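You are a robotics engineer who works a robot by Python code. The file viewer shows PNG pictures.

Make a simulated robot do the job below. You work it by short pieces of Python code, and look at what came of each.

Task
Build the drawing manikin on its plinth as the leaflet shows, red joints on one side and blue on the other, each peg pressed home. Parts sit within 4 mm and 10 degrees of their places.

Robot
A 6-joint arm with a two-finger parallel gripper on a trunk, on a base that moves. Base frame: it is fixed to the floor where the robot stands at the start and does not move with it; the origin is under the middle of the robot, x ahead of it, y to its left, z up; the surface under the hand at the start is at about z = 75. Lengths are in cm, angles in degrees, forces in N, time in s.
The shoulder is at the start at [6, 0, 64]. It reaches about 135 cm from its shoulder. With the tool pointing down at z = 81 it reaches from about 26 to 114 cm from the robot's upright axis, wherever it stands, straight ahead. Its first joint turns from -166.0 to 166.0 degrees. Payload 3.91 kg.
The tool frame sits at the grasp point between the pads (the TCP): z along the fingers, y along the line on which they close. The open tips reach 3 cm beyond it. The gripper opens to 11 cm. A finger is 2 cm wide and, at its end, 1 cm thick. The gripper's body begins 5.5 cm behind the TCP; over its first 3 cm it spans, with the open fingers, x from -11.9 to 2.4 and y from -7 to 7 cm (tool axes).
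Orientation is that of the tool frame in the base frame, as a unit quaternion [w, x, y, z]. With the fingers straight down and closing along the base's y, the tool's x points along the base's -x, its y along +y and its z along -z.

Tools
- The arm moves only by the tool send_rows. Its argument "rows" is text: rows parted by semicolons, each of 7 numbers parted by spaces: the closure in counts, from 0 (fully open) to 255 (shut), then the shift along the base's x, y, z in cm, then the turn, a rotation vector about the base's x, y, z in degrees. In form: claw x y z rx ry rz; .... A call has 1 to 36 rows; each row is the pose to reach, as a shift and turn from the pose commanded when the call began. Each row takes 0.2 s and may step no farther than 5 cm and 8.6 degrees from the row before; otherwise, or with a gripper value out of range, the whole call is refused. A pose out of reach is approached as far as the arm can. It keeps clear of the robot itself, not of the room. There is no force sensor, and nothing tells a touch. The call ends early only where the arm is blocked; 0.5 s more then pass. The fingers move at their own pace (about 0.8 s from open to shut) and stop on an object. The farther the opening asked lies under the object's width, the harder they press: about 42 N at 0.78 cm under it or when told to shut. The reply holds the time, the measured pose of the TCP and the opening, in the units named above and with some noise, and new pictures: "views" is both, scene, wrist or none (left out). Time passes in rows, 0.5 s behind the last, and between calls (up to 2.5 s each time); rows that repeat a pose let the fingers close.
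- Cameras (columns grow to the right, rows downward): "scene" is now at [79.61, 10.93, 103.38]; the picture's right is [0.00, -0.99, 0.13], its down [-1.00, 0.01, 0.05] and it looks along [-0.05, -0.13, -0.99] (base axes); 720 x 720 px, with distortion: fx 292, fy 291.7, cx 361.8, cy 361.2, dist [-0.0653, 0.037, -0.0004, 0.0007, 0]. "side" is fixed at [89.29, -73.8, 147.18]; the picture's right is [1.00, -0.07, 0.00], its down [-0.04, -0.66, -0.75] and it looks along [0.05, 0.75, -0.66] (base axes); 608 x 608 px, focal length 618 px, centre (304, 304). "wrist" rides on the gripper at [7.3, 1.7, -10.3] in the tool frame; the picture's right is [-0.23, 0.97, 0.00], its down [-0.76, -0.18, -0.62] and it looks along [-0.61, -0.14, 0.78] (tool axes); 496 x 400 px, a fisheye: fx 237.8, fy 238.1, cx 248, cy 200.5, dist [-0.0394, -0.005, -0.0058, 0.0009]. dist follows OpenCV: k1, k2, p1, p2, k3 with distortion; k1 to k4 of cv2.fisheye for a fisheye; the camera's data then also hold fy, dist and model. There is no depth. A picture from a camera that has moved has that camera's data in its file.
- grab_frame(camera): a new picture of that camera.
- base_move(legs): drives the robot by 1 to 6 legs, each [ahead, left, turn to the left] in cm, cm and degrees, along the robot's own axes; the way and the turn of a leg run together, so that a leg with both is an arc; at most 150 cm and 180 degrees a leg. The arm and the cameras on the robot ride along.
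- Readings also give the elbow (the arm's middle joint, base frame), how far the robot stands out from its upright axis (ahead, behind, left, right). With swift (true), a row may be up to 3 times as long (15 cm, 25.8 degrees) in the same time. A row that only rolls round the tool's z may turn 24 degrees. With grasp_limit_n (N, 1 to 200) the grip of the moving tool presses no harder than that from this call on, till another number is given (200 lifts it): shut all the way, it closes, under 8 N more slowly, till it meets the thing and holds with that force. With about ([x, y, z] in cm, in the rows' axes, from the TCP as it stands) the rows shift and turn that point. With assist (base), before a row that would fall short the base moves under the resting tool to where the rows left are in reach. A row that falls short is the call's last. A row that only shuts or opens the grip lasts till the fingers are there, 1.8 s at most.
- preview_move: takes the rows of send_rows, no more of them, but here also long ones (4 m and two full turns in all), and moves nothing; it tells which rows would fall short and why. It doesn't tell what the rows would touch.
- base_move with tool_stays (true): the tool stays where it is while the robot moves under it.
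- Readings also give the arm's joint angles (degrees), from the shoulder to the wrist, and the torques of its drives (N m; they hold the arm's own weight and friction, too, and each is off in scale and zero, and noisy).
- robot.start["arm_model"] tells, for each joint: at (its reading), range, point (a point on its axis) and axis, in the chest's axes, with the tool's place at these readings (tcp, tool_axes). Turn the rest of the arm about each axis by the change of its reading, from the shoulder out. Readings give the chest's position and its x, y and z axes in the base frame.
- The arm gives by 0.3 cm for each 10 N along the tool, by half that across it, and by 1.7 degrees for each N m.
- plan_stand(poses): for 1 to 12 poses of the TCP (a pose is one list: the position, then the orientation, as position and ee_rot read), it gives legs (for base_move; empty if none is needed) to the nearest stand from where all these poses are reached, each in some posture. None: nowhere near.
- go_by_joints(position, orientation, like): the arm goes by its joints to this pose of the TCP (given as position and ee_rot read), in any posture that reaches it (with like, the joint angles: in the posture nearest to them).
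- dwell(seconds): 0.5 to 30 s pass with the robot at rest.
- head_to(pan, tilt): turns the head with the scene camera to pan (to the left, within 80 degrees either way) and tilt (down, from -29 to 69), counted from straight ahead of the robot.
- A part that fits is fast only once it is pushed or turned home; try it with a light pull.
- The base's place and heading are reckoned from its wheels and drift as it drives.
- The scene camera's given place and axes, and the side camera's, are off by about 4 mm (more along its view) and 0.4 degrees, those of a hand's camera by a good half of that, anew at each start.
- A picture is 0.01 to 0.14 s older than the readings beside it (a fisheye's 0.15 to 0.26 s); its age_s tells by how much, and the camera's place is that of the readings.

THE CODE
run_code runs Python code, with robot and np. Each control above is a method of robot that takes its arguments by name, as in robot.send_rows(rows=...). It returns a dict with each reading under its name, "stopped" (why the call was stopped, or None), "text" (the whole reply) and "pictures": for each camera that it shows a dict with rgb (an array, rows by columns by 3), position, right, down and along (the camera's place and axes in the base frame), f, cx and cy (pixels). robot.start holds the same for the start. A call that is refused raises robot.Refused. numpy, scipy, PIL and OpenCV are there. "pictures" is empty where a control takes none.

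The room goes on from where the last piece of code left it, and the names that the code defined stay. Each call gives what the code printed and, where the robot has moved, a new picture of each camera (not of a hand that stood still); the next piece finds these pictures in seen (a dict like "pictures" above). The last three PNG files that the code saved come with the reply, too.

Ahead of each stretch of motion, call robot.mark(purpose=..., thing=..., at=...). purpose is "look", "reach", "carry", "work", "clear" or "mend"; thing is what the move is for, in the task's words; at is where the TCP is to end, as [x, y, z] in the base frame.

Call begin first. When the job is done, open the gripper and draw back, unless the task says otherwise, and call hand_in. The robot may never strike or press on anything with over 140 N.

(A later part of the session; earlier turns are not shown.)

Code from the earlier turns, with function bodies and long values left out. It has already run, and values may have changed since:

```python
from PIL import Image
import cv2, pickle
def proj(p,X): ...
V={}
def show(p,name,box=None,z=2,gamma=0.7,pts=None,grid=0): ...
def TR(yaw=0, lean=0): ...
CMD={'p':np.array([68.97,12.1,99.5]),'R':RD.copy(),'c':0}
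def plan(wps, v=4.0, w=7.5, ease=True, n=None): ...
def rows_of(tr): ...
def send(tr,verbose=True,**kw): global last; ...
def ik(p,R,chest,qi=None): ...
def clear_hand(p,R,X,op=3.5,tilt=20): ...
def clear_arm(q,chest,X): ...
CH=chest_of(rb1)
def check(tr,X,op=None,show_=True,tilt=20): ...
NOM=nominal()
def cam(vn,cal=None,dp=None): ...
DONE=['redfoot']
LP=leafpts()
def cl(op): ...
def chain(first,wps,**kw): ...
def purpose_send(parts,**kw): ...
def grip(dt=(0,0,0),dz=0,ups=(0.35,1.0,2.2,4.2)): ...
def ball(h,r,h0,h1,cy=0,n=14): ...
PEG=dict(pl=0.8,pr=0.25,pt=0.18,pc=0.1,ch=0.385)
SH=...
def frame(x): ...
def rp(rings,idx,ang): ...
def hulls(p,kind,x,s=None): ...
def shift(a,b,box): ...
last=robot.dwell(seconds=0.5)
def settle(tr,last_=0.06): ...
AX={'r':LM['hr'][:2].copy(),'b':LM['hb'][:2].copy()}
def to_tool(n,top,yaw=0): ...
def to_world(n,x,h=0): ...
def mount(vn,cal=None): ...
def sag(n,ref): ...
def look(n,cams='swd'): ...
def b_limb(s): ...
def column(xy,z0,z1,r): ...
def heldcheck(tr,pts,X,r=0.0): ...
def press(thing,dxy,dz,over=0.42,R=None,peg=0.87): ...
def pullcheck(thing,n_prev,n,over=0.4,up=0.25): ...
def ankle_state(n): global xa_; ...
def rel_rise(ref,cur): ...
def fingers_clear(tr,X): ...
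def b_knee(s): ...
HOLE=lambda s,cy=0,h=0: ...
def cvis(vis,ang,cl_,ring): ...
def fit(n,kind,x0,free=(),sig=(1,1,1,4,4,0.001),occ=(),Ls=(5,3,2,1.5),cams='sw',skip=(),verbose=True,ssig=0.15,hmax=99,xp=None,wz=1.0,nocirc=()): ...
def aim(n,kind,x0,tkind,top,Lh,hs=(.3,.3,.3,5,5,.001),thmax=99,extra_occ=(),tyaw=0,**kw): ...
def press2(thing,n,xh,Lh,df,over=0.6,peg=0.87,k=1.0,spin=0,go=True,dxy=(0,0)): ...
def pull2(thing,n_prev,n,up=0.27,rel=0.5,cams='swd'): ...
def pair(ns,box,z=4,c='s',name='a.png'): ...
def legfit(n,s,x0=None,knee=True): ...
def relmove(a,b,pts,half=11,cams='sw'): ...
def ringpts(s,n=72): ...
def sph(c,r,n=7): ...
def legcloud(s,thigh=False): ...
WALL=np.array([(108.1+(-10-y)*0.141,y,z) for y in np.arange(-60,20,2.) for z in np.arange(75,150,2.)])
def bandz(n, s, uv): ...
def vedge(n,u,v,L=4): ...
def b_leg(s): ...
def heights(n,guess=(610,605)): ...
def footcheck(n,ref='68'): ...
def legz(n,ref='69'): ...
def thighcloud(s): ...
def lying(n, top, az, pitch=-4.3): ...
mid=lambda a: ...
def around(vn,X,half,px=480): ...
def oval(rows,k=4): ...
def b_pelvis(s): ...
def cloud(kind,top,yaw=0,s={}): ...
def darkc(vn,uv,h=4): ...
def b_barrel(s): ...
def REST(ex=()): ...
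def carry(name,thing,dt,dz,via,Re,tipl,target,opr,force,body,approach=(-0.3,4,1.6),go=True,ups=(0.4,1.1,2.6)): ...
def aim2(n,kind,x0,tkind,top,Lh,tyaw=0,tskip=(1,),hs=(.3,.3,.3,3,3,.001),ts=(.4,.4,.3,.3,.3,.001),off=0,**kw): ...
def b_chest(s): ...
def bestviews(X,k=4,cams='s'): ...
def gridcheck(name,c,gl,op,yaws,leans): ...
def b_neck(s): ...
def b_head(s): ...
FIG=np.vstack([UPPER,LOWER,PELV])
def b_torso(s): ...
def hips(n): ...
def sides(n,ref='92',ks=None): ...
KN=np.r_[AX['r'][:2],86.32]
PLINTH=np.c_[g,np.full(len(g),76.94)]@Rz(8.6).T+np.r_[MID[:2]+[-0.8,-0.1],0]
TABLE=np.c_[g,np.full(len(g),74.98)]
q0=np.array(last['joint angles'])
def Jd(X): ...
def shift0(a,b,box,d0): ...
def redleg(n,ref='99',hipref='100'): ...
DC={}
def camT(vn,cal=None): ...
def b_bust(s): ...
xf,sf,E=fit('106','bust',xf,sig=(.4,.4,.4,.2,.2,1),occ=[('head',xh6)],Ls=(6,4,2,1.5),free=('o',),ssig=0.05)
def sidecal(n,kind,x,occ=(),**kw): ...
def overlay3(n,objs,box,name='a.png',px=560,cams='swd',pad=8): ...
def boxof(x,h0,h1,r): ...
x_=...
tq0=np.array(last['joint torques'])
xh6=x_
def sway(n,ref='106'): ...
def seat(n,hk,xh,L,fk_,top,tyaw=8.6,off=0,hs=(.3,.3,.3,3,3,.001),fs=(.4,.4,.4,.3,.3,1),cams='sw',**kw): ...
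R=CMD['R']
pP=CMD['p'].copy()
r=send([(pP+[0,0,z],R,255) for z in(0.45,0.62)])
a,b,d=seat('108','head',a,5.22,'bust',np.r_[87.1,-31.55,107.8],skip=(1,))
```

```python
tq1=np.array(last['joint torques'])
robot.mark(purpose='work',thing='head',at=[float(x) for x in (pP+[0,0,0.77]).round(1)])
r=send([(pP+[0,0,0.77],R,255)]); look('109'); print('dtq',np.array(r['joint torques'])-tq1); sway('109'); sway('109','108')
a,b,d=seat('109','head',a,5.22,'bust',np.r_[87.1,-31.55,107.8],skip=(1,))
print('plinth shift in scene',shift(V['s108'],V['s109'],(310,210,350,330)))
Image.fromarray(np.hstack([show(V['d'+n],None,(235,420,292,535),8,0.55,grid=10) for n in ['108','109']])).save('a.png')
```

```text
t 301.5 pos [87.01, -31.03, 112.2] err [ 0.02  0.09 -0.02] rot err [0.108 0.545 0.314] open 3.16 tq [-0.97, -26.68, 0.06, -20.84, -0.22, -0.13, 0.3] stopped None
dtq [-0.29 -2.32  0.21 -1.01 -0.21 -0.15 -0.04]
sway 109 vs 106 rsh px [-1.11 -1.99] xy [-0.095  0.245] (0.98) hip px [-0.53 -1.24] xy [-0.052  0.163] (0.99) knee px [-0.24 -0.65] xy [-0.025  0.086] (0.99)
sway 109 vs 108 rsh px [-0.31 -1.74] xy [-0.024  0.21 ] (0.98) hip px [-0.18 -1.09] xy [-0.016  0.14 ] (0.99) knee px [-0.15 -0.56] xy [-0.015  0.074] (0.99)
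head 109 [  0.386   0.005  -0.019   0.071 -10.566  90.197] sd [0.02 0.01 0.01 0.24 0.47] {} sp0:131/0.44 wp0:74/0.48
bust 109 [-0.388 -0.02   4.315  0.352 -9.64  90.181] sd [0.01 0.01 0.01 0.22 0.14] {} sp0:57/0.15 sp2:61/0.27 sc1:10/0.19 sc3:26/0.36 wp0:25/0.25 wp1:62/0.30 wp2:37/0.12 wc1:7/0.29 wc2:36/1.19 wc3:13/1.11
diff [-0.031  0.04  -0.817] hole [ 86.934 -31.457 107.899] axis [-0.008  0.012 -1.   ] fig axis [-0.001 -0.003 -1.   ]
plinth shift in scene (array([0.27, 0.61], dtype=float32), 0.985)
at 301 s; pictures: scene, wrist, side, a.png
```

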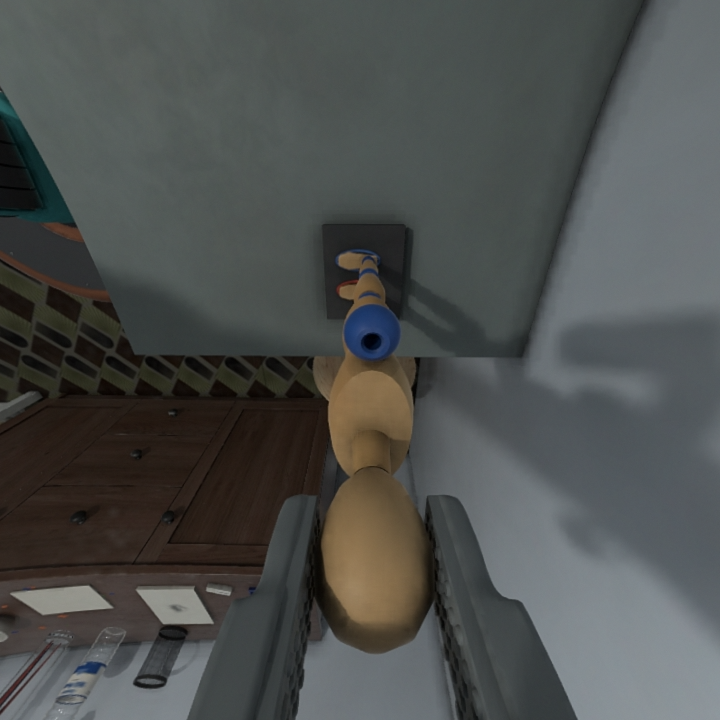

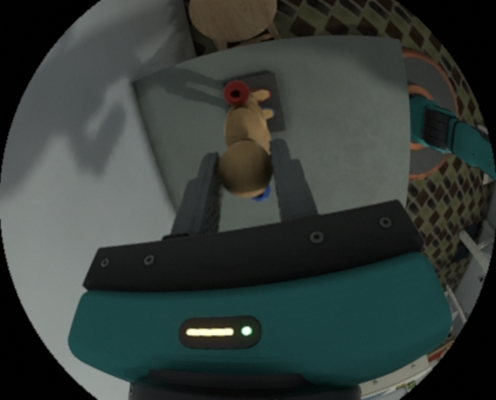

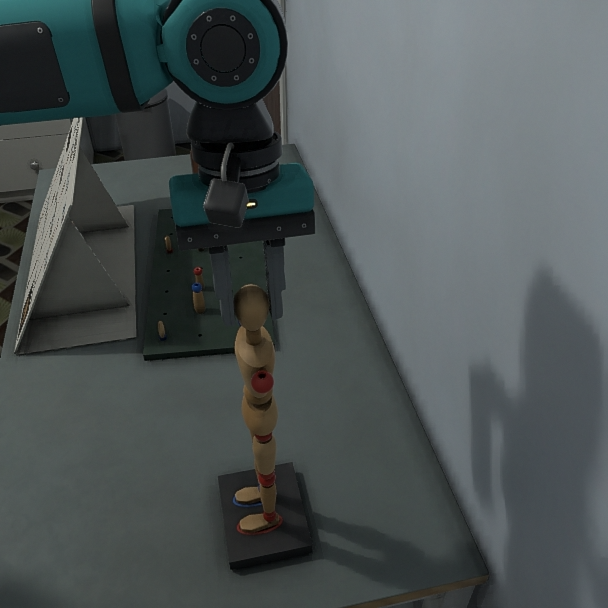

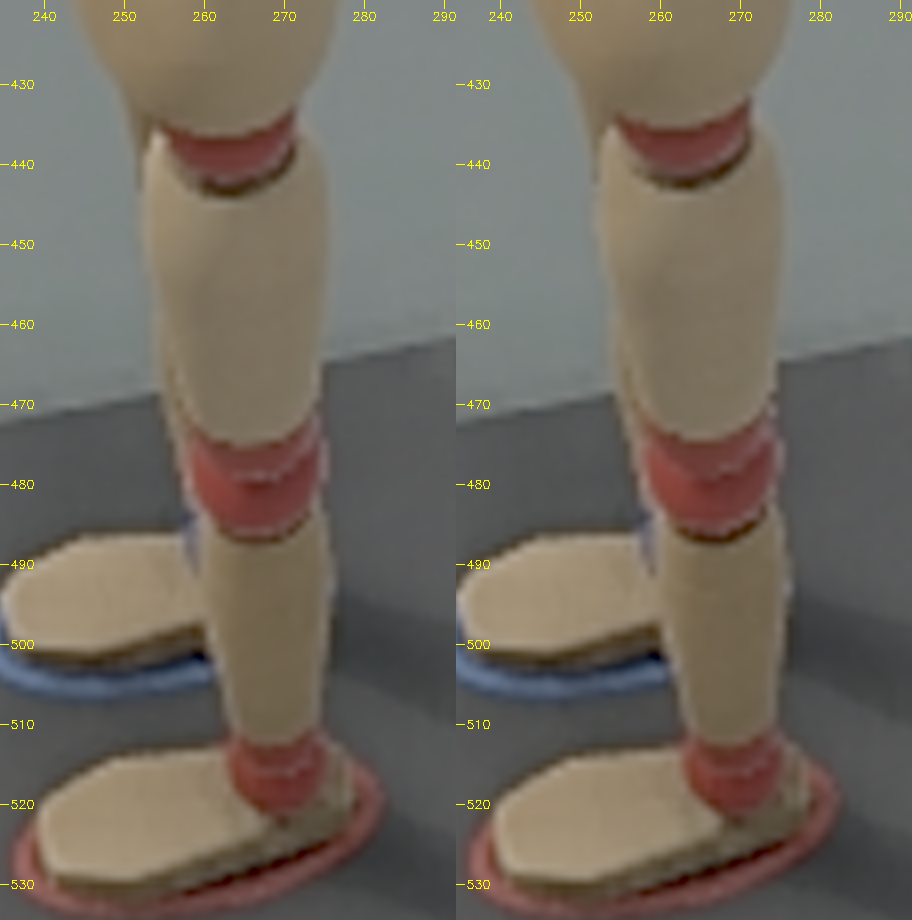

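```python
def shiftb(a,b,box,f=lambda p:((p['rgb'][...,2].astype(float)-p['rgb'][...,0])/(p['rgb'].astype(float).sum(2)+20)).astype(np.float32)):
    x0,y0,x1,y1=box; A=np.ascontiguousarray(f(a)[y0:y1,x0:x1]); B=f(b); M=np.array([[1,0,x0],[0,1,y0]],np.float32)
    cc,M=cv2.findTransformECC(A,B,M,cv2.MOTION_TRANSLATION,(3,100,1e-6),None,1); return (M[:,2]-[x0,y0]).round(2),round(cc,3)
ps=cam('s108')
for nm,z,box in(('foot ring',77,(333,246,352,268)),('ankle',78.5,(360,250,380,264)),('knee',86.5,(357,264,381,280)),('hip',94.2,(357,287,384,300)),('shoulder',105,(340,300,404,362))):
    X=np.r_[AX['b'][:2],z]; J=np.array([proj(ps,X+e)[0]-proj(ps,X)[0] for e in np.eye(3)*0.1]).T*10
    print(nm,proj(ps,X)[0].round(0),shiftb(V['s108'],V['s109'],box),'if left behind',-(J@[0,0.12,0.1]).round(2))
for nm,box in dict(btoe=(232,484,256,506),bankle=(255,481,261,494)).items(): print(nm,shiftb(V['d108'],V['d109'],box),shift(V['d108'],V['d109'],box))
Image.fromarray(np.hstack([show(V['s'+n],None,(328,240,400,320),11,0.55,grid=10) for n in ['108','109']])).save('a.png')
```

```text
foot ring [369. 259.] (array([0.31, 0.77]), 0.998) if left behind [-0.16  0.84]
ankle [369. 261.] (array([0.1 , 0.75]), 0.992) if left behind [-0.17  0.86]
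knee [370. 277.] (array([0.22, 0.81]), 0.996) if left behind [-0.22  1.  ]
hip [371. 302.] (array([-0.12,  0.8 ]), 0.998) if left behind [-0.3   1.15]
shoulder [375. 388.] (array([ 0.02, -0.05]), 0.998) if left behind [-0.59  1.01]
btoe (array([-0.03,  0.02]), 1.0) (array([0.01, 0.  ], dtype=float32), 1.0)
bankle (array([ 0.01, -0.04]), 0.998) (array([ 0.02, -0.04], dtype=float32), 0.994)
at 301 s; pictures: a.png
```

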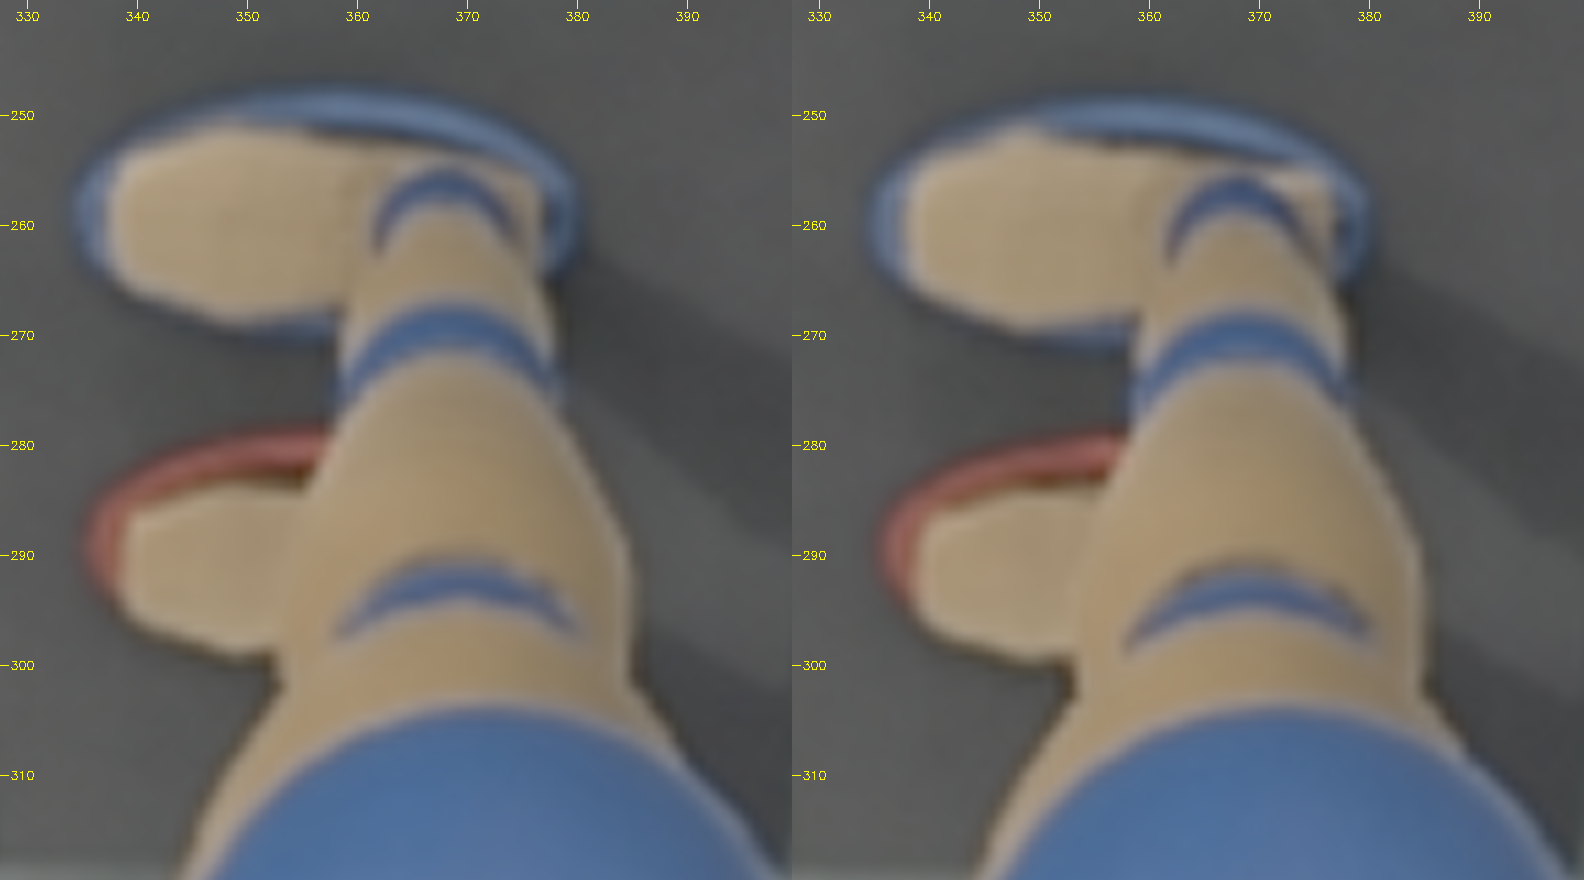

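```python
DONE.append('head') if 'head' not in DONE else None
NT=np.array([87.03,-31.55,107.8])
HEAD=cloud('head',NT+[0,0,4.35]); FIGH=np.vstack([FIG,HEAD])
others=FIGH[~((np.linalg.norm(FIGH[:,:2]-AX['r'][:2],axis=1)<1.5)&(FIGH[:,2]<94))]
print(mount('s109')[0],mount('w109')[0])
q0=np.array(last['joint angles']); print(q0)
for yaw,lean in((98.6,75),(98.6,80),(98.6,85),(-81.4,-62),(-81.4,-70),(-81.4,-76)):
    R=TR(yaw,lean); p=KN-R@np.array([0,0,1.8]); q,e=ik(p,R,CH,np.array([21,16,0,104,55,99,50 if yaw<0 else -130.]))
    d={**clear_hand(p,R,FIGH,2.6),**clear_arm(q,CH,FIGH)}; d2={**clear_hand(p,R,np.vstack([PLINTH,TABLE]),2.6),**clear_arm(q,CH,TABLE)}
    print(yaw,lean,q.round(0),'fig',{k:round(v,1) for k,v in d.items() if v<5},'table',{k:round(v,1) for k,v in d2.items() if v<8},'scene cam',(p+R@mount('s109')[0]).round(1),'wrist cam',(p+R@mount('w109')[0]).round(1))
TOPR=cloud('thigh',np.r_[AX['r'][:2],93.72])
for nm,c in(('redupper',np.array([75.53,24.89,78.6])),('blueupper',np.array([76.47,6.99,78.6]))):
    print(nm); gridcheck(nm,c,(0,0,1.9),3.2,(92.9,-87.1),(10,0,-10,-20,-30))
```

```text
Traceback (most recent call last):
  File "code186", line 5, in <module>
    print(mount('s109')[0],mount('w109')[0])
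          ~~~~~^^^^^^^^
  File "code46", line 5, in mount
    a,b=_mount(vn,cal)
        ~~~~~~^^^^^^^^
  File "code14", line 14, in mount
    cal=cal or CAL; h='w' if vn[0]=='w' else hs(vn[1:]); pos,R=NOM[h]; c=cal[vn[0]]+(0 if h=='w' else cal[h]); return pos+R@c[:3],R@rv(c[3:])
                                             ~~^^^^^^^^
  File "code14", line 3, in hs
    def hs(n): return HEAD.get(n,'C')
                      ^^^^^^^^
AttributeError: 'numpy.ndarray' object has no attribute 'get'
at 301 s; pictures: none, as the robot has not moved
```

```python
HEADC=HEAD; HEAD={}
print({k:(v[0].round(2),v[1][:,2].round(2)) for k,v in NOM.items()})
for vn in V:
    if vn[0]=='s' and 'R' in V[vn]:
        p_=V[vn]; al=p_['R'].T@p_['along']; best=min((k for k in NOM if k!='w'),key=lambda k:np.linalg.norm(NOM[k][1][:,2]-al))
        if best!='C': HEAD[vn[1:]]=best
print(HEAD)
print(mount('s109')[0],mount('w109')[0])
q0=np.array(last['joint angles']); print(q0)
for yaw,lean in((98.6,75),(98.6,80),(98.6,85),(-81.4,-62),(-81.4,-70),(-81.4,-76)):
    R=TR(yaw,lean); p=KN-R@np.array([0,0,1.8]); q,e=ik(p,R,CH,np.array([21,16,0,104,55,99,50 if yaw<0 else -130.]))
    d={**clear_hand(p,R,FIGH,2.6),**clear_arm(q,CH,FIGH)}; d2={**clear_hand(p,R,np.vstack([PLINTH,TABLE]),2.6),**clear_arm(q,CH,TABLE)}
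    print(yaw,lean,q.round(0),'fig',{k:round(float(v),1) for k,v in d.items() if v<5},'table',{k:round(float(v),1) for k,v in d2.items() if v<8},'scene cam',(p+R@mount('s109')[0]).round(1),'wrist cam',(p+R@mount('w109')[0]).round(1))
for nm,c in(('redupper',np.array([75.53,24.89,78.6])),('blueupper',np.array([76.47,6.99,78.6]))):
    print(nm); gridcheck(nm,c,(0,0,1.9),3.2,(92.9,-87.1),(10,0,-10,-20,-30))
```

```text
{'w': (array([  7.3 ,   1.65, -10.29]), array([-0.61, -0.14,  0.78])), 'B': (array([-15.  ,   0.6 ,  -6.17]), array([-0.48,  0.08,  0.88])), 'A': (array([-10.64,  -1.17,  -3.88]), array([ 0.05, -0.13,  0.99])), 'C': (array([-7.75,  0.07, -3.6 ]), array([0.34, 0.  , 0.94]))}
{'0': 'A', '1': 'B', '2': 'B'}
[-7.697  0.253 -3.826] [  7.134   1.769 -10.511]
[   0.6    2.3    0.    82.4   -9.8   93.9 -100.2]
98.6 75 [  23.   19.    0.  106.   59.  106. -133.] fig {'scam': 1.1, 'fing': 0.3} table {'wcam': 4.8} scene cam [ 87.6 -36.8  95.2] wrist cam [ 87.7 -47.2  82.6]
98.6 80 [  23.   20.    0.  106.   62.  108. -133.] fig {'scam': 1.9, 'fing': 0.3} table {'wcam': 3.7} scene cam [ 87.8 -37.6  94.9] wrist cam [ 87.6 -46.9  81.4]
98.6 85 [  23.   21.    0.  107.   65.  111. -134.] fig {'scam': 2.8, 'fing': 0.3} table {'wcam': 2.6, 'wrist': 7.2} scene cam [ 87.9 -38.3  94.5] wrist cam [ 87.6 -46.4  80.3]
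-81.4 -62 [ 21.  16.   0. 104.  51.  99.  50.] fig {'body': 4.1, 'wcam': 4.5, 'fing': 0.3} table {'scam': 5.0, 'fing': 7.9} scene cam [ 88.9 -41.8  82.2] wrist cam [ 90.3 -40.6  98.4]
-81.4 -70 [ 22.  17.   0. 105.  56. 103.  48.] fig {'body': 4.8, 'fing': 0.3} table {'scam': 3.9, 'brk': 6.3} scene cam [ 88.8 -41.2  81. ] wrist cam [ 90.5 -42.2  97.2]
-81.4 -76 [ 23.  19.   0. 106.  60. 106.  47.] fig {'fing': 0.3} table {'scam': 2.2, 'brk': 4.7} scene cam [ 88.7 -40.6  80.2] wrist cam [ 90.7 -43.2  96.2]
redupper
  92   3.6 fore   2.1 fing  |   3.9 fore   2.1 fing  |   3.8 fore   1.4 scam  |   3.2 fore   0.0 scam  |   2.3 fore   0.0 scam 
 -87   3.8 fore   2.1 fing  |   3.9 fore   2.1 fing  |   3.6 fore   1.1 scam  |   2.9 fore   0.0 scam  |   1.8 fore   0.0 scam 
blueupper
  92   4.4 fore   4.3 fing  |   3.5 fore   3.3 scam  |   3.1 fore   2.4 scam  |   2.8 fore   1.7 scam  |   2.0 fore   0.7 scam 
 -87   3.1 fore   4.0 fing  |   3.5 fore   4.4 fing  |   4.4 fore   3.8 scam  |   6.0 fore   3.2 scam  |   7.9 body   2.8 scam
at 301 s; pictures: none, as the robot has not moved
```

```python
R0=CMD['R']; Rk=TR(98.6,82); pk=KN-Rk@np.array([0,0,1.8]); u=-Rk[:,2]; p=pP+[0,0,0.5]; c=cl(4.5); ck=cl(3.2)
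rel=[(p,R0,255),(p,R0,c),(p,R0,c),(p+[0,0,1.2],R0,c),(p+[0,-0.1,3.4],R0,c)]
tr=settle(chain(rel,[((87.1,-32.5,117.0),TR(98.6,-4),c),((87.8,-38.5,116.5),TR(98.6,18),c),((88.8,-44,106),TR(98.6,52),ck),((88.9,-43.2,92),TR(98.6,78),ck),(pk+u*5.0+[0,0,0.2],Rk,ck),(pk+u*1.6,Rk,ck,2.5),(pk,Rk,ck,1.5)]))
for X in(FIGH,WALL,LP,np.vstack([PLINTH,TABLE])): check(tr[3:],X)
pv=robot.preview_move(rows=rows_of(tr)); print(pv['text'][:600])
for i,(p_,R_,c_) in enumerate(tr):
    d=clear_hand(p_,R_,FIGH,11*(1-c_/255)); print(i,p_.round(1),min(d,key=d.get),round(min(d.values()),1),end=' | ')
```

```text
rows 20 {'fore': 12.8, 'wrist': 16.4, 'body': 5.8, 'neck': 9.1, 'wcam': 10.6, 'scam': 2.3, 'brk': 10.3, 'fing': 0.6} q end [  23.   20.    0.  106.   63.  110. -133.] j6 max 114.0 j7 -133.0 -100.0
rows 20 {'fore': 23.6, 'wrist': 17.5, 'body': 16.5, 'neck': 19.9, 'wcam': 23.5, 'scam': 20.3, 'brk': 22.0, 'fing': 20.3} q end [  23.   20.    0.  106.   63.  110. -133.] j6 max 114.0 j7 -133.0 -100.0
rows 20 {'fore': 37.5, 'wrist': 43.9, 'body': 39.2, 'neck': 42.4, 'wcam': 45.6, 'scam': 33.6, 'brk': 37.0, 'fing': 40.3} q end [  23.   20.    0.  106.   63.  110. -133.] j6 max 114.0 j7 -133.0 -100.0
rows 20 {'fore': 14.0, 'wrist': 8.4, 'body': 9.0, 'neck': 9.7, 'wcam': 3.2, 'scam': 16.1, 'brk': 13.1, 'fing': 8.2} q end [  23.   20.    0.  106.   63.  110. -133.] j6 max 114.0 j7 -133.0 -100.0
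every row is in reach
0 [ 87.  -31.1 112. ] fing 0.0 | 1 [ 87.  -31.1 112. ] fing 0.6 | 2 [ 87.  -31.1 112. ] fing 0.6 | 3 [ 87.  -31.1 113.2] fing 0.6 | 4 [ 87.  -31.2 115.4] fing 1.1 | 5 [ 87.1 -32.1 116.7] fing 2.1 | 6 [ 87.2 -33.9 117. ] fing 2.5 | 7 [ 87.5 -36.1 116.8] fing 3.4 | 8 [ 87.7 -38.  116.6] fing 4.5 | 9 [ 88.  -39.6 115.9] fing 5.3 | 10 [ 88.2 -41.2 114.2] fing 6.1 | 11 [ 88.5 -42.7 111.7] fing 5.8 | 12 [ 88.7 -43.7 108.8] fing 4.8 | 13 [ 88.8 -44.  105.8] fing 4.5 | 14 [ 88.8 -43.9 102.3] fing 5.3 | 15 [ 88.9 -43.7  98.1] scam 6.6 | 16 [ 88.9 -43.4  93.9] fing 6.1 | 17 [ 88.8 -42.5  90.2] fing 5.1 | 18 [ 88.4 -39.9  87.4] fing 2.9 | 19 [ 88.  -37.5  86.9] fing 1.0 | 20 [ 87.7 -35.7  86.6] fing 0.6 | 21 [ 87.7 -35.2  86.6] fing 0.6 | 22 [ 87.6 -35.2  86.6] fing 0.6 |
at 301 s; pictures: scene, wrist, side
```

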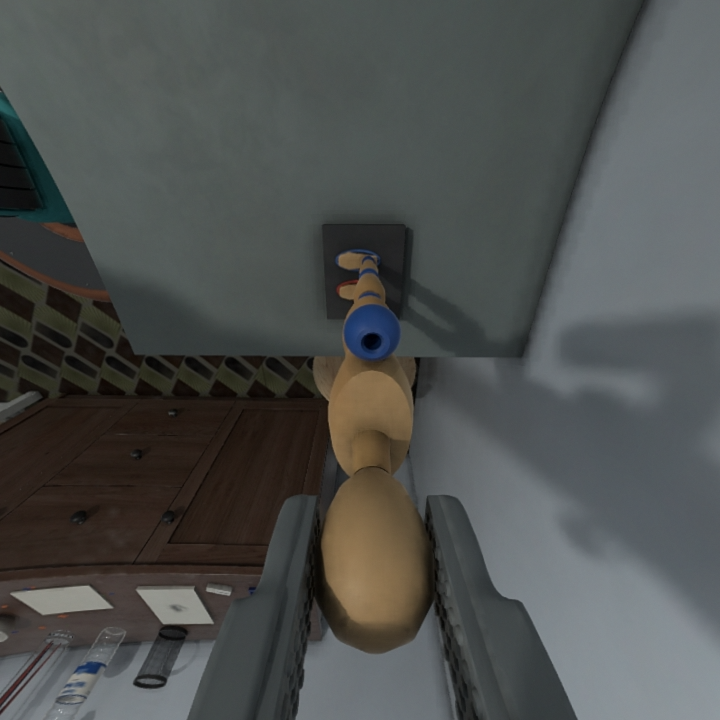

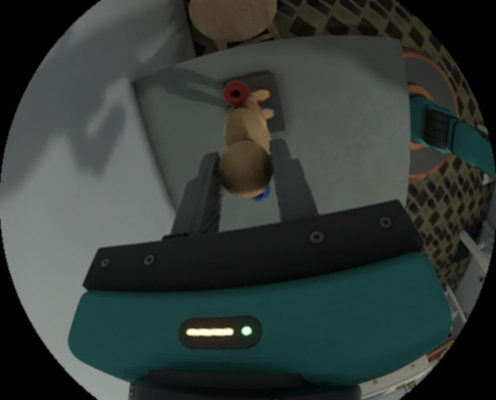

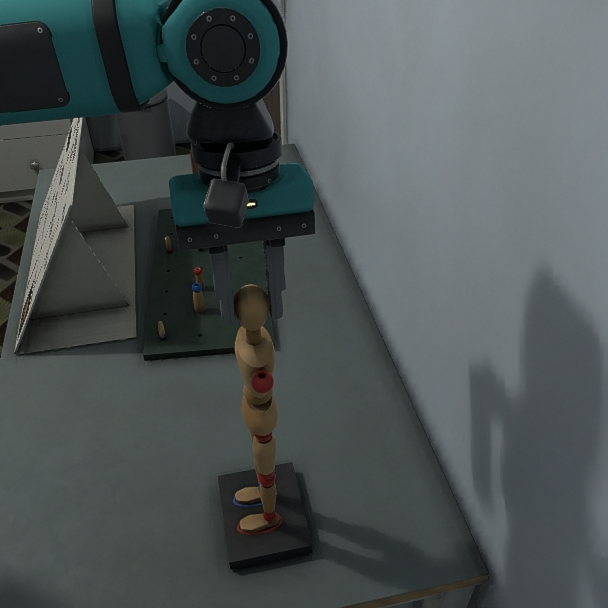

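```python
Rk=TR(91,82); pk=KN-Rk@np.array([0,0,1.8]); u=-Rk[:,2]
tr=settle(chain(rel,[((87.1,-32.5,117.0),TR(98,-4),c),((87.6,-38.5,116.5),TR(96,18),c),((87.9,-43.5,106),TR(93,52),ck),((87.7,-42.6,92),TR(91,76),ck),(pk+u*4.4+[0,0,0.3],Rk,ck,3),(pk+u*2.6,Rk,ck,1.8)]))
ws=[check(tr[3:],X) for X in(FIGH,WALL,LP,np.vstack([PLINTH,TABLE]))]
r=purpose_send([(('clear','head'),tr[:5]),(('mend','red knee'),tr[5:])]); look('110')
def b_rleg(s):
    K={**PEG,**SH['knee'][1]}; S={**PEG,**SH['shin'][1]}; T={**PEG,**SH['thigh'][1]}; mv=lambda rings,o:[(a,b,h+o,c,d) for a,b,h,c,d in rings]
    return [ball(K['hc'],K['rb'],0,K['L'],n=26),mv(b_limb(T)[0][0],-T['L']),mv(b_limb(S)[0][0],K['L']+s['gap'])],[]
SH['rleg']=(b_rleg,dict(gap=0.0))
xk,sk,E=fit('110','rleg',to_tool('110',np.r_[AX['r'][:2],87.11],0),sig=(.5,.5,.5,.3,.3,.001),Ls=(8,5,2,1.5))
t_,R_=frame(xk); print('knee centre in tool',t_+R_[:,2]*0.806,'world',to_world('110',xk,0.806)[0])
overlay3('110',[('rleg',xk)],boxof(xk,-3,5,2.2),cams='sw',px=700)
```

```text
rows 19 {'fore': 15.8, 'wrist': 17.2, 'body': 6.5, 'neck': 9.4, 'wcam': 10.8, 'scam': 4.9, 'brk': 12.0, 'fing': 0.6} q end [  26.   19.    0.  108.   67.  106. -132.] j6 max 108.0 j7 -132.0 -100.0
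rows 19 {'fore': 25.7, 'wrist': 19.1, 'body': 16.8, 'neck': 20.3, 'wcam': 23.8, 'scam': 20.7, 'brk': 22.4, 'fing': 20.3} q end [  26.   19.    0.  108.   67.  106. -132.] j6 max 108.0 j7 -132.0 -100.0
rows 19 {'fore': 37.5, 'wrist': 43.9, 'body': 39.2, 'neck': 42.4, 'wcam': 45.6, 'scam': 33.6, 'brk': 37.0, 'fing': 40.3} q end [  26.   19.    0.  108.   67.  106. -132.] j6 max 108.0 j7 -132.0 -100.0
rows 19 {'fore': 14.4, 'wrist': 9.1, 'body': 10.2, 'neck': 10.0, 'wcam': 3.6, 'scam': 16.8, 'brk': 13.5, 'fing': 8.6} q end [  26.   19.    0.  108.   67.  106. -132.] j6 max 108.0 j7 -132.0 -100.0
t 303.3 pos [87.16, -31.09, 115.28] err [ 0.17  0.13 -0.07] rot err [ 0.231 -0.013  0.364] open 4.53 tq [-0.88, -26.57, -0.01, -20.45, -0.23, -0.02, 0.28] stopped None
t 307.2 pos [87.38, -37.74, 86.99] err [-0.076  0.015  0.058] rot err [ 0.091 -0.156  0.044] open 3.17 tq [-1.06, -39.0, -0.03, -17.05, 0.96, 0.93, 0.4] stopped None
rleg 110 [-0.899 -0.108  4.372 -0.198 82.801 91.12 ] sd [0.01 0.   0.01 0.04 0.07] {} sp0:36/0.07 sp1:113/0.23 sp2:75/0.27 wp0:44/0.41 wp1:41/0.32 wp2:84/0.37
knee centre in tool [-0.099 -0.106  4.473] world [ 87.287 -33.327  86.406]
at 307 s; pictures: scene, wrist, side, a.png
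```

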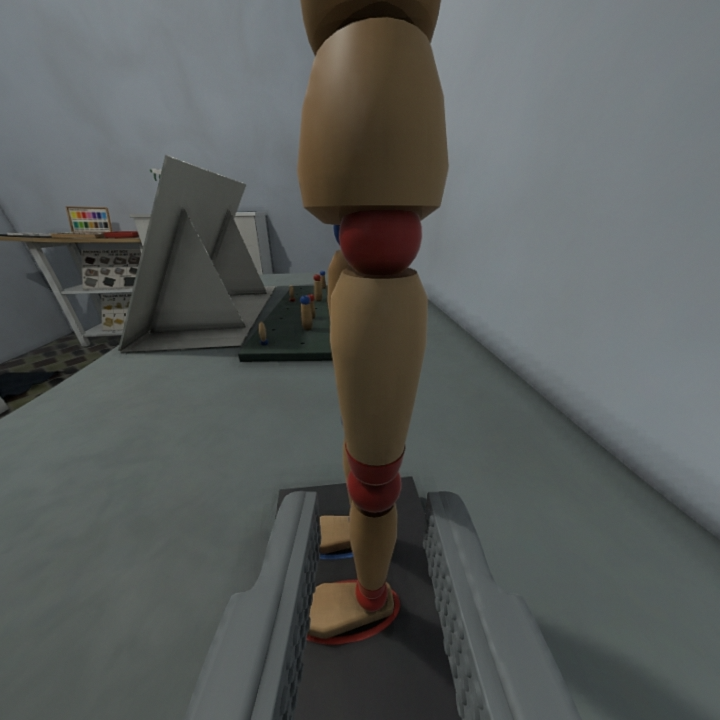

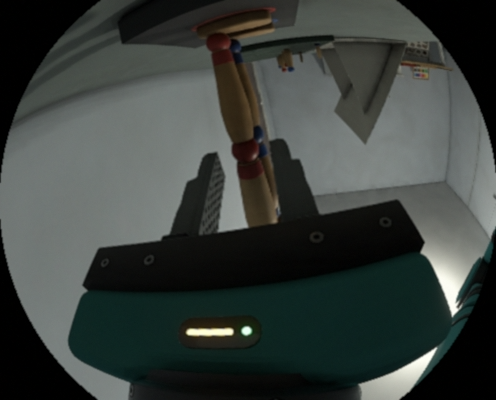

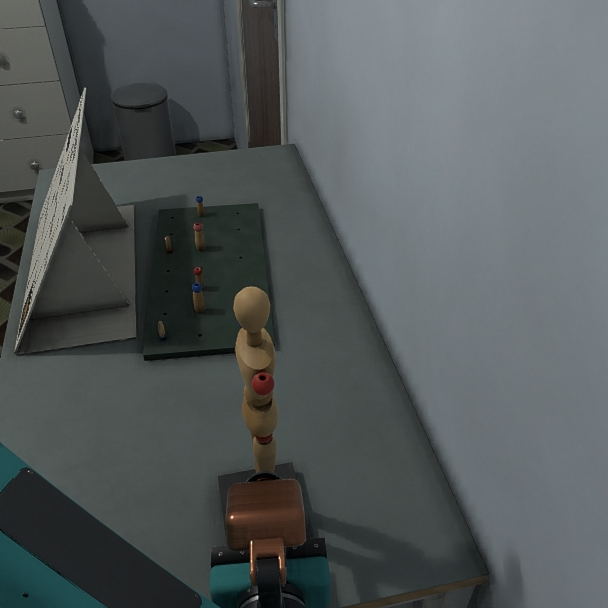

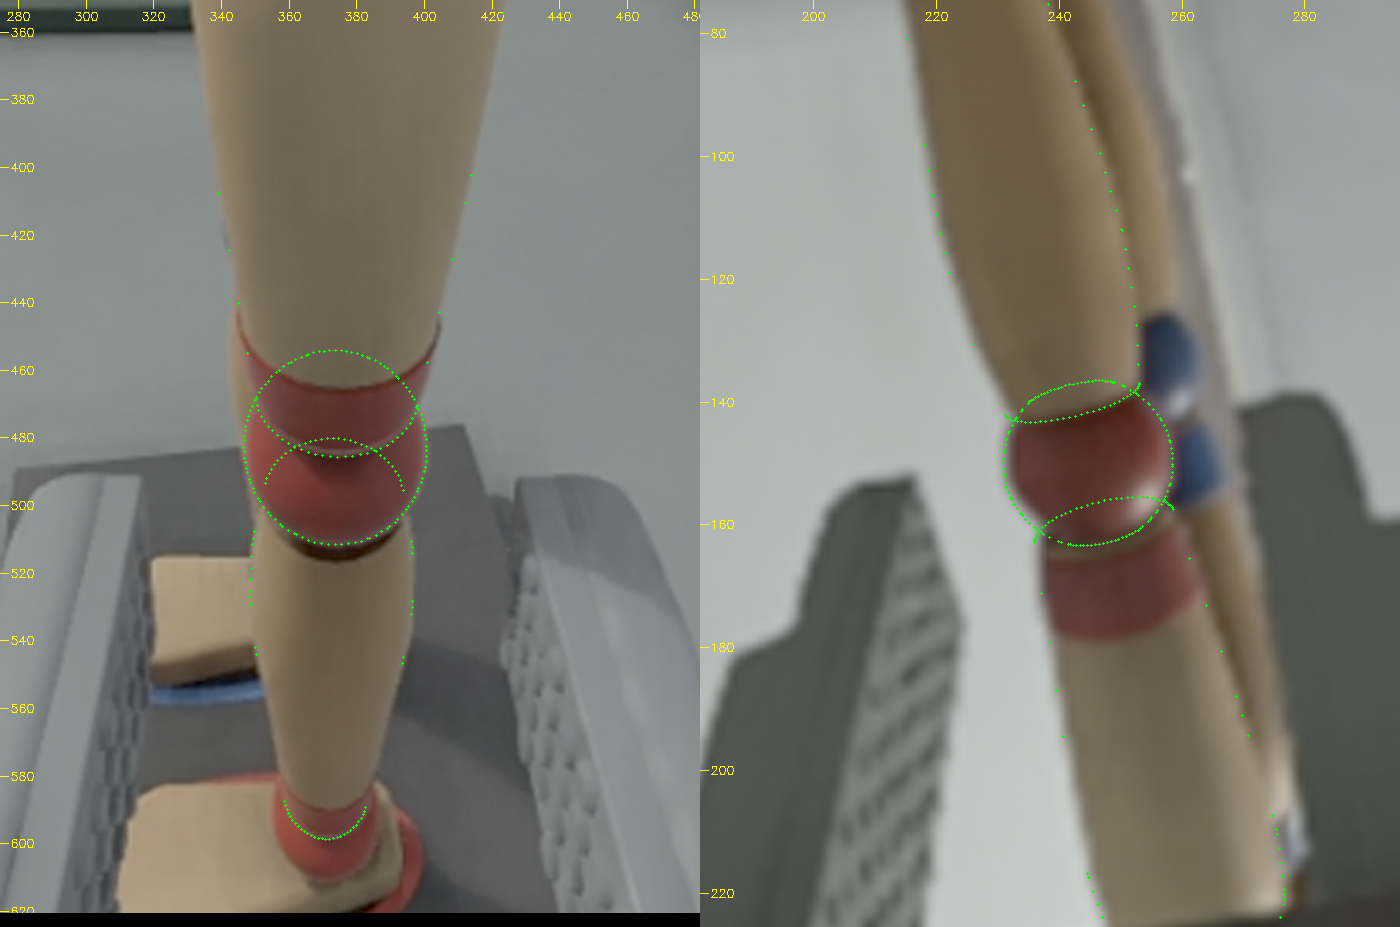

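```python
Rk=CMD['R']; p1=CMD['p']+Rk@np.array([-0.06,-0.12,2.55]); ck=cl(2.7)
tr=settle(plan([(p1,Rk,ck,1.4)]))
r=purpose_send([(('mend','red knee'),tr)]); look('111')
xk,sk,E=fit('111','rleg',to_tool('111',np.r_[87.29,-33.33,87.2],0),sig=(.5,.5,.5,.3,.3,.001),Ls=(8,5,2,1.5))
t_,R_=frame(xk); print('knee centre in tool',t_+R_[:,2]*0.806,'world',to_world('111',xk,0.806)[0])
overlay3('111',[('rleg',xk)],boxof(xk,-3,5,2.2),cams='sw',px=700)
```

```text
t 308.3 pos [87.42, -35.25, 86.65] err [-0.112 -0.03   0.013] rot err [ 0.205 -0.041  0.036] open 2.69 tq [-0.54, -37.96, -0.19, -17.21, 0.86, 0.91, 0.35] stopped None
rleg 111 [-0.852  0.059  1.801  0.082 82.806 91.039] sd [0.   0.   0.   0.02 0.03] {} sp0:27/0.45 sp1:150/0.15 sp2:76/0.33 wp0:46/0.36 wp1:18/0.32 wp2:76/0.47
knee centre in tool [-0.052  0.058  1.902] world [ 87.312 -33.318  86.408]
at 308 s; pictures: scene, wrist, side, a.png
```

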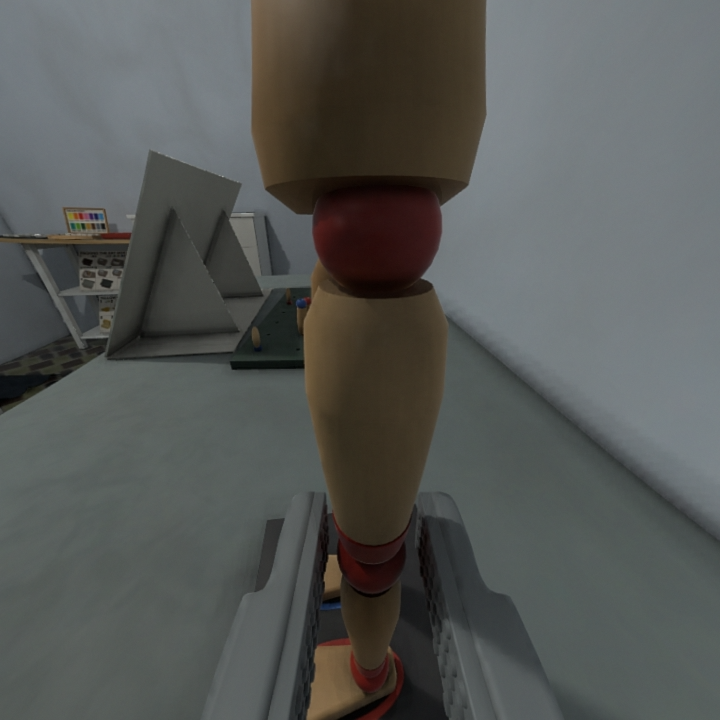

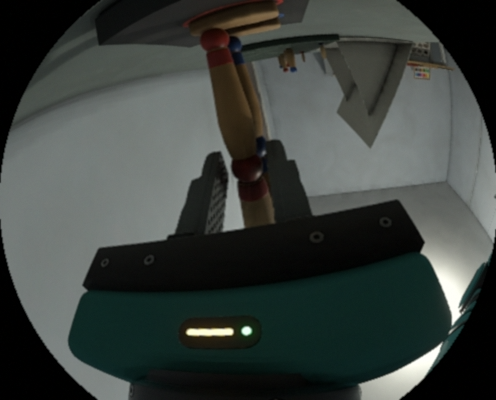

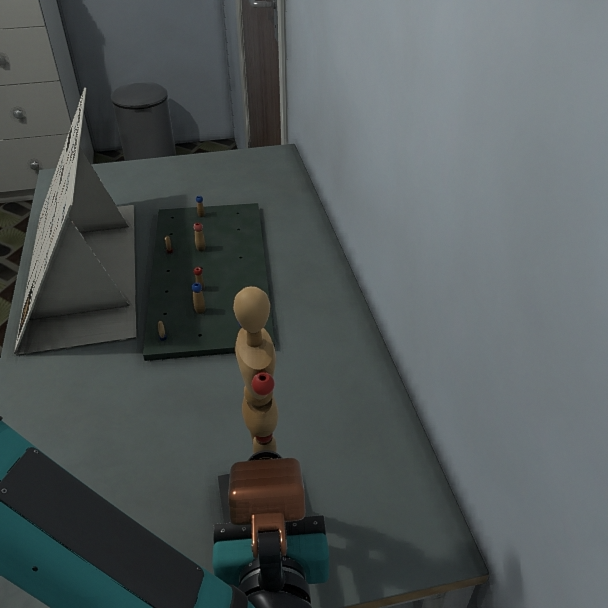

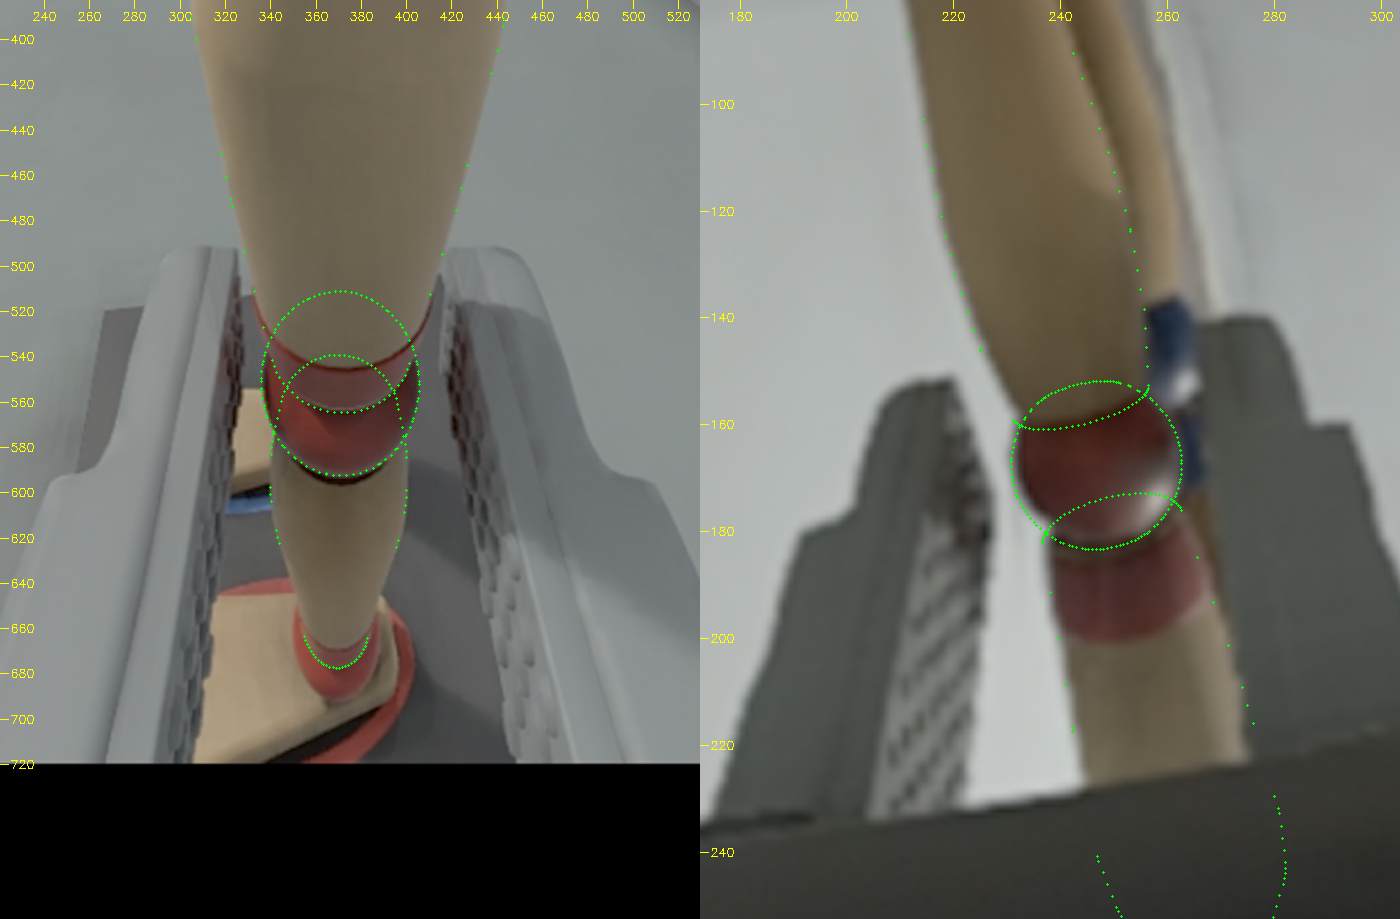

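```python
tq0=np.array(last['joint torques']); g_,_=grip(dt=(0,0.03,0)); pK=g_[-1][0].copy()
r=purpose_send([(('mend','red knee'),g_[:4]+[(pK-[0,0,z],Rk,255) for z in(0.2,0.44)])],grasp_limit_n=26); look('112'); print('dtq',np.array(r['joint torques'])-tq0)
def rshoulder(n,ref):
    s,cc=shift0(V['d'+ref],V['d'+n],(249,368,276,396),(0,0)); s2,cc2=shift0(V['d'+ref],V['d'+n],(252,430,275,445),(0,0)); print('shoulder px',s.round(2),cc,'hip px',s2.round(2),cc2)
rshoulder('112','111'); rshoulder('111','104')
def kneegap(n):
    x,s,E=fit(n,'rleg',xk,sig=(.2,.2,.2,.5,.5,.001),Ls=(4,2,1.5),free=('gap',),ssig=0.3); return x,s
x_,s_=kneegap('111'); x_,s_=kneegap('112')
Image.fromarray(np.hstack([show(V['w'+n],None,(222,130,275,205),9,0.5,grid=10) for n in ['111','112']]+[show(V['s112'],None,(320,520,425,630),6.14,0.5,grid=20)[:675]])).save('a.png')
```

```text
t 310.2 pos [87.42, -35.32, 86.71] err [-0.082 -0.1    0.513] rot err [0.6   0.024 0.09 ] open 1.84 tq [0.14, -28.26, -0.04, -12.29, -1.15, -1.69, 0.29] stopped None
dtq [ 0.68  9.7   0.15  4.92 -2.01 -2.6  -0.06]
shoulder px [1.03 0.71] 0.986 hip px [0.45 0.71] 0.985
shoulder px [ 0.05 -0.09] 0.994 hip px [-0.03 -0.08] 0.994
rleg 111 [-0.857  0.06   1.805  0.071 82.722 91.039] sd [0.   0.   0.   0.02 0.03] {'gap': 0.064} sp0:27/0.40 sp1:151/0.14 sp2:77/0.39 wp0:46/0.38 wp1:18/0.33 wp2:87/0.27
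rleg 112 [-0.882  0.002  1.866 -0.069 82.562 91.039] sd [0.   0.   0.   0.03 0.04] {'gap': 0.039} sp0:14/0.90 sp1:134/0.12 sp2:77/0.41 wp0:26/0.59 wp1:13/0.31 wp2:90/0.30
at 310 s; pictures: scene, wrist, side, a.png
```

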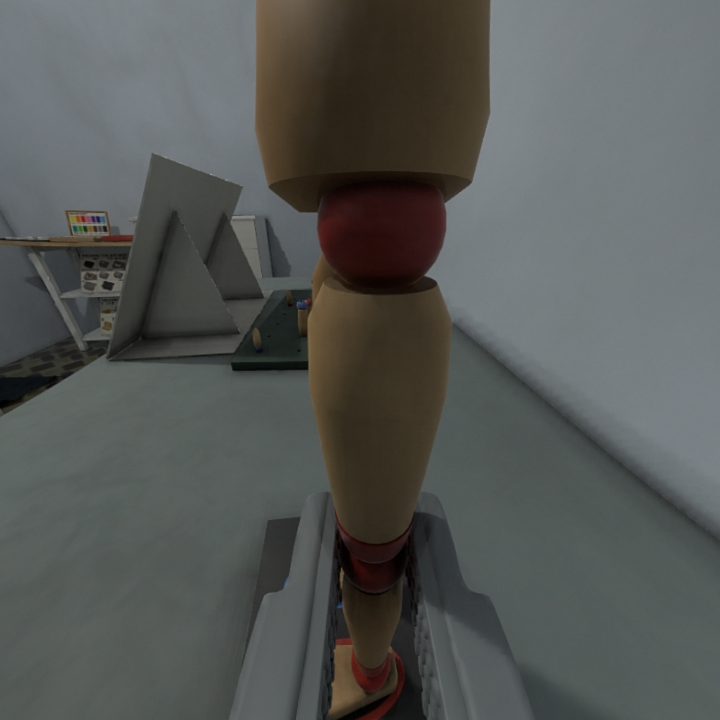

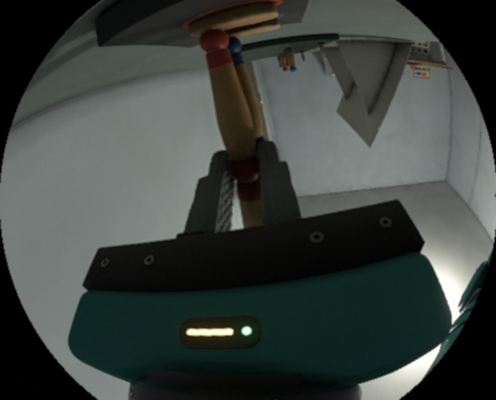

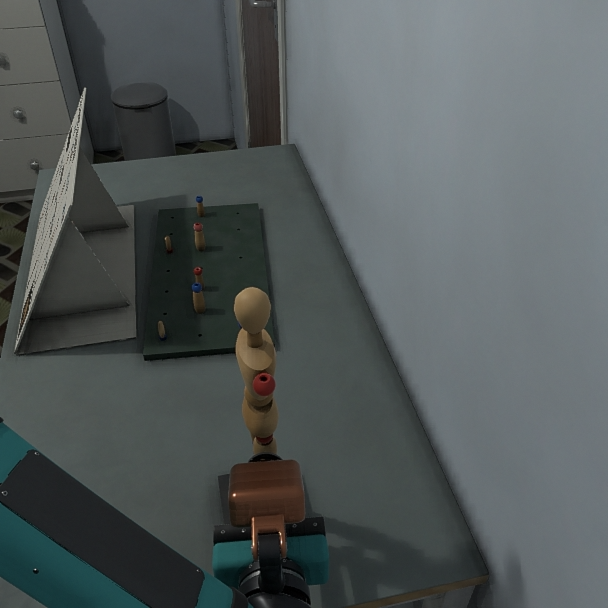

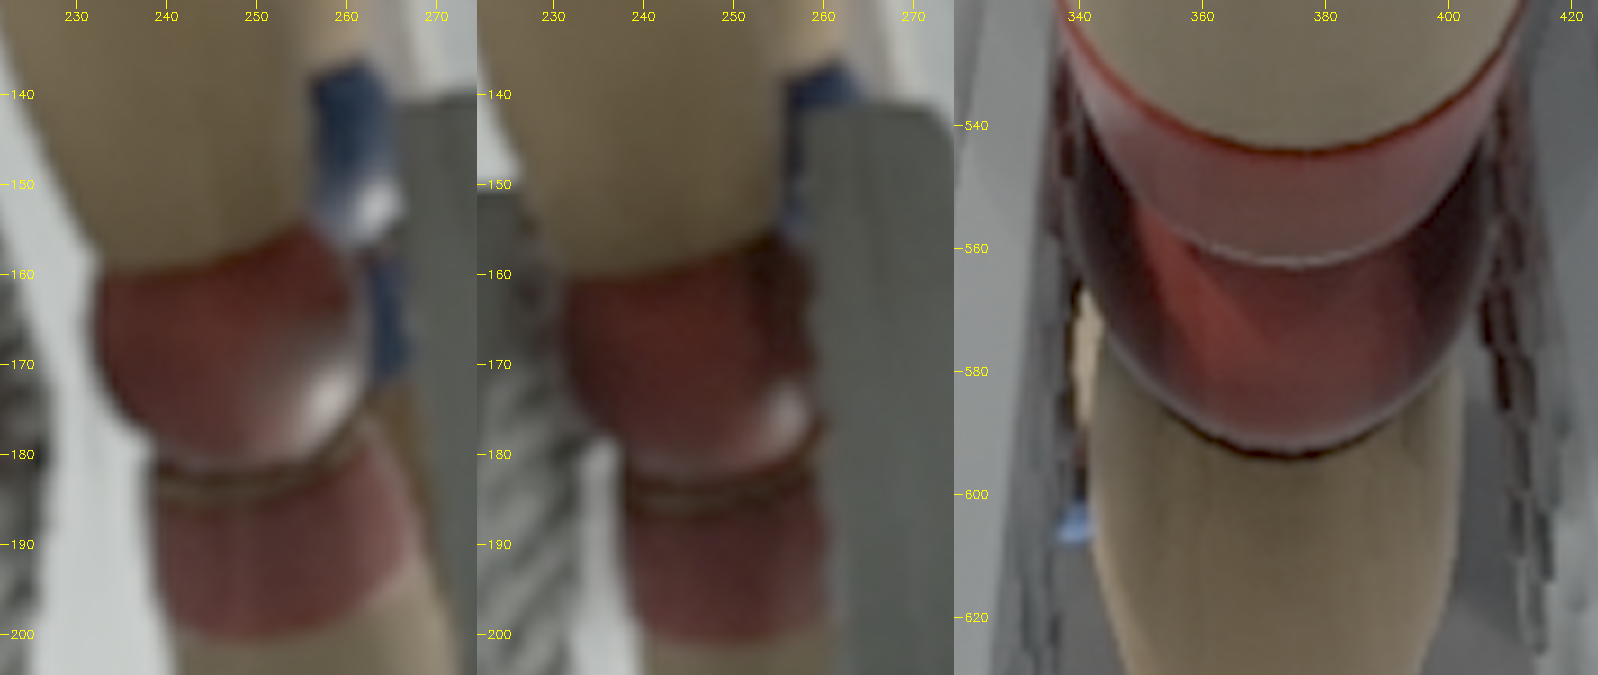

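```python
robot.mark(purpose='work',thing='red knee',at=[float(x) for x in (pK+[0,0,0.1]).round(1)])
r=send([(pK+[0,0,z],Rk,255) for z in(-0.12,0.08,0.13)]); look('113'); dq=np.array(r['joint torques'])-tq0; print('dtq',dq,'F by wrist',-(dq[4]*-2.01+dq[5]*-2.6)/(2.01**2+2.6**2)*15)
rshoulder('113','111'); rshoulder('113','112'); x_,s_=kneegap('113')
print('shin/foot shift in wrist',shift(V['w112'],V['w113'],(195,20,250,70)),'scene ankle',shift0(V['s112'],V['s113'],(348,655,395,700),(0,0)))
Image.fromarray(np.hstack([show(V['w'+n],None,(222,130,275,205),9,0.5,grid=10) for n in ['112','113']]+[show(V['s113'],None,(320,520,425,630),6.14,0.5,grid=20)[:675]])).save('a.png')
```

```text
t 311.0 pos [87.39, -35.35, 86.64] err [-0.112 -0.13  -0.127] rot err [0.257 0.045 0.433] open 1.84 tq [-0.92, -40.14, -0.01, -19.94, 1.91, 0.78, 0.2] stopped None
dtq [-0.38 -2.18  0.18 -2.73  1.05 -0.13 -0.15] F by wrist 2.461782761270728
shoulder px [ 1.76 -0.56] 0.973 hip px [ 0.88 -0.06] 0.989
shoulder px [ 0.75 -1.34] 0.976 hip px [ 0.41 -0.79] 0.977
rleg 113 [-0.846  0.015  1.838 -0.182 82.752 91.039] sd [0.   0.   0.   0.03 0.03] {'gap': 0.005} sp0:11/0.53 sp1:136/0.19 sp2:78/0.37 wp0:26/0.74 wp1:13/0.27 wp2:84/0.29
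shin/foot shift in wrist (array([ 0.69, -0.03], dtype=float32), 0.997) scene ankle (array([-1.305, -1.054]), 0.994)
at 311 s; pictures: scene, wrist, side, a.png
```

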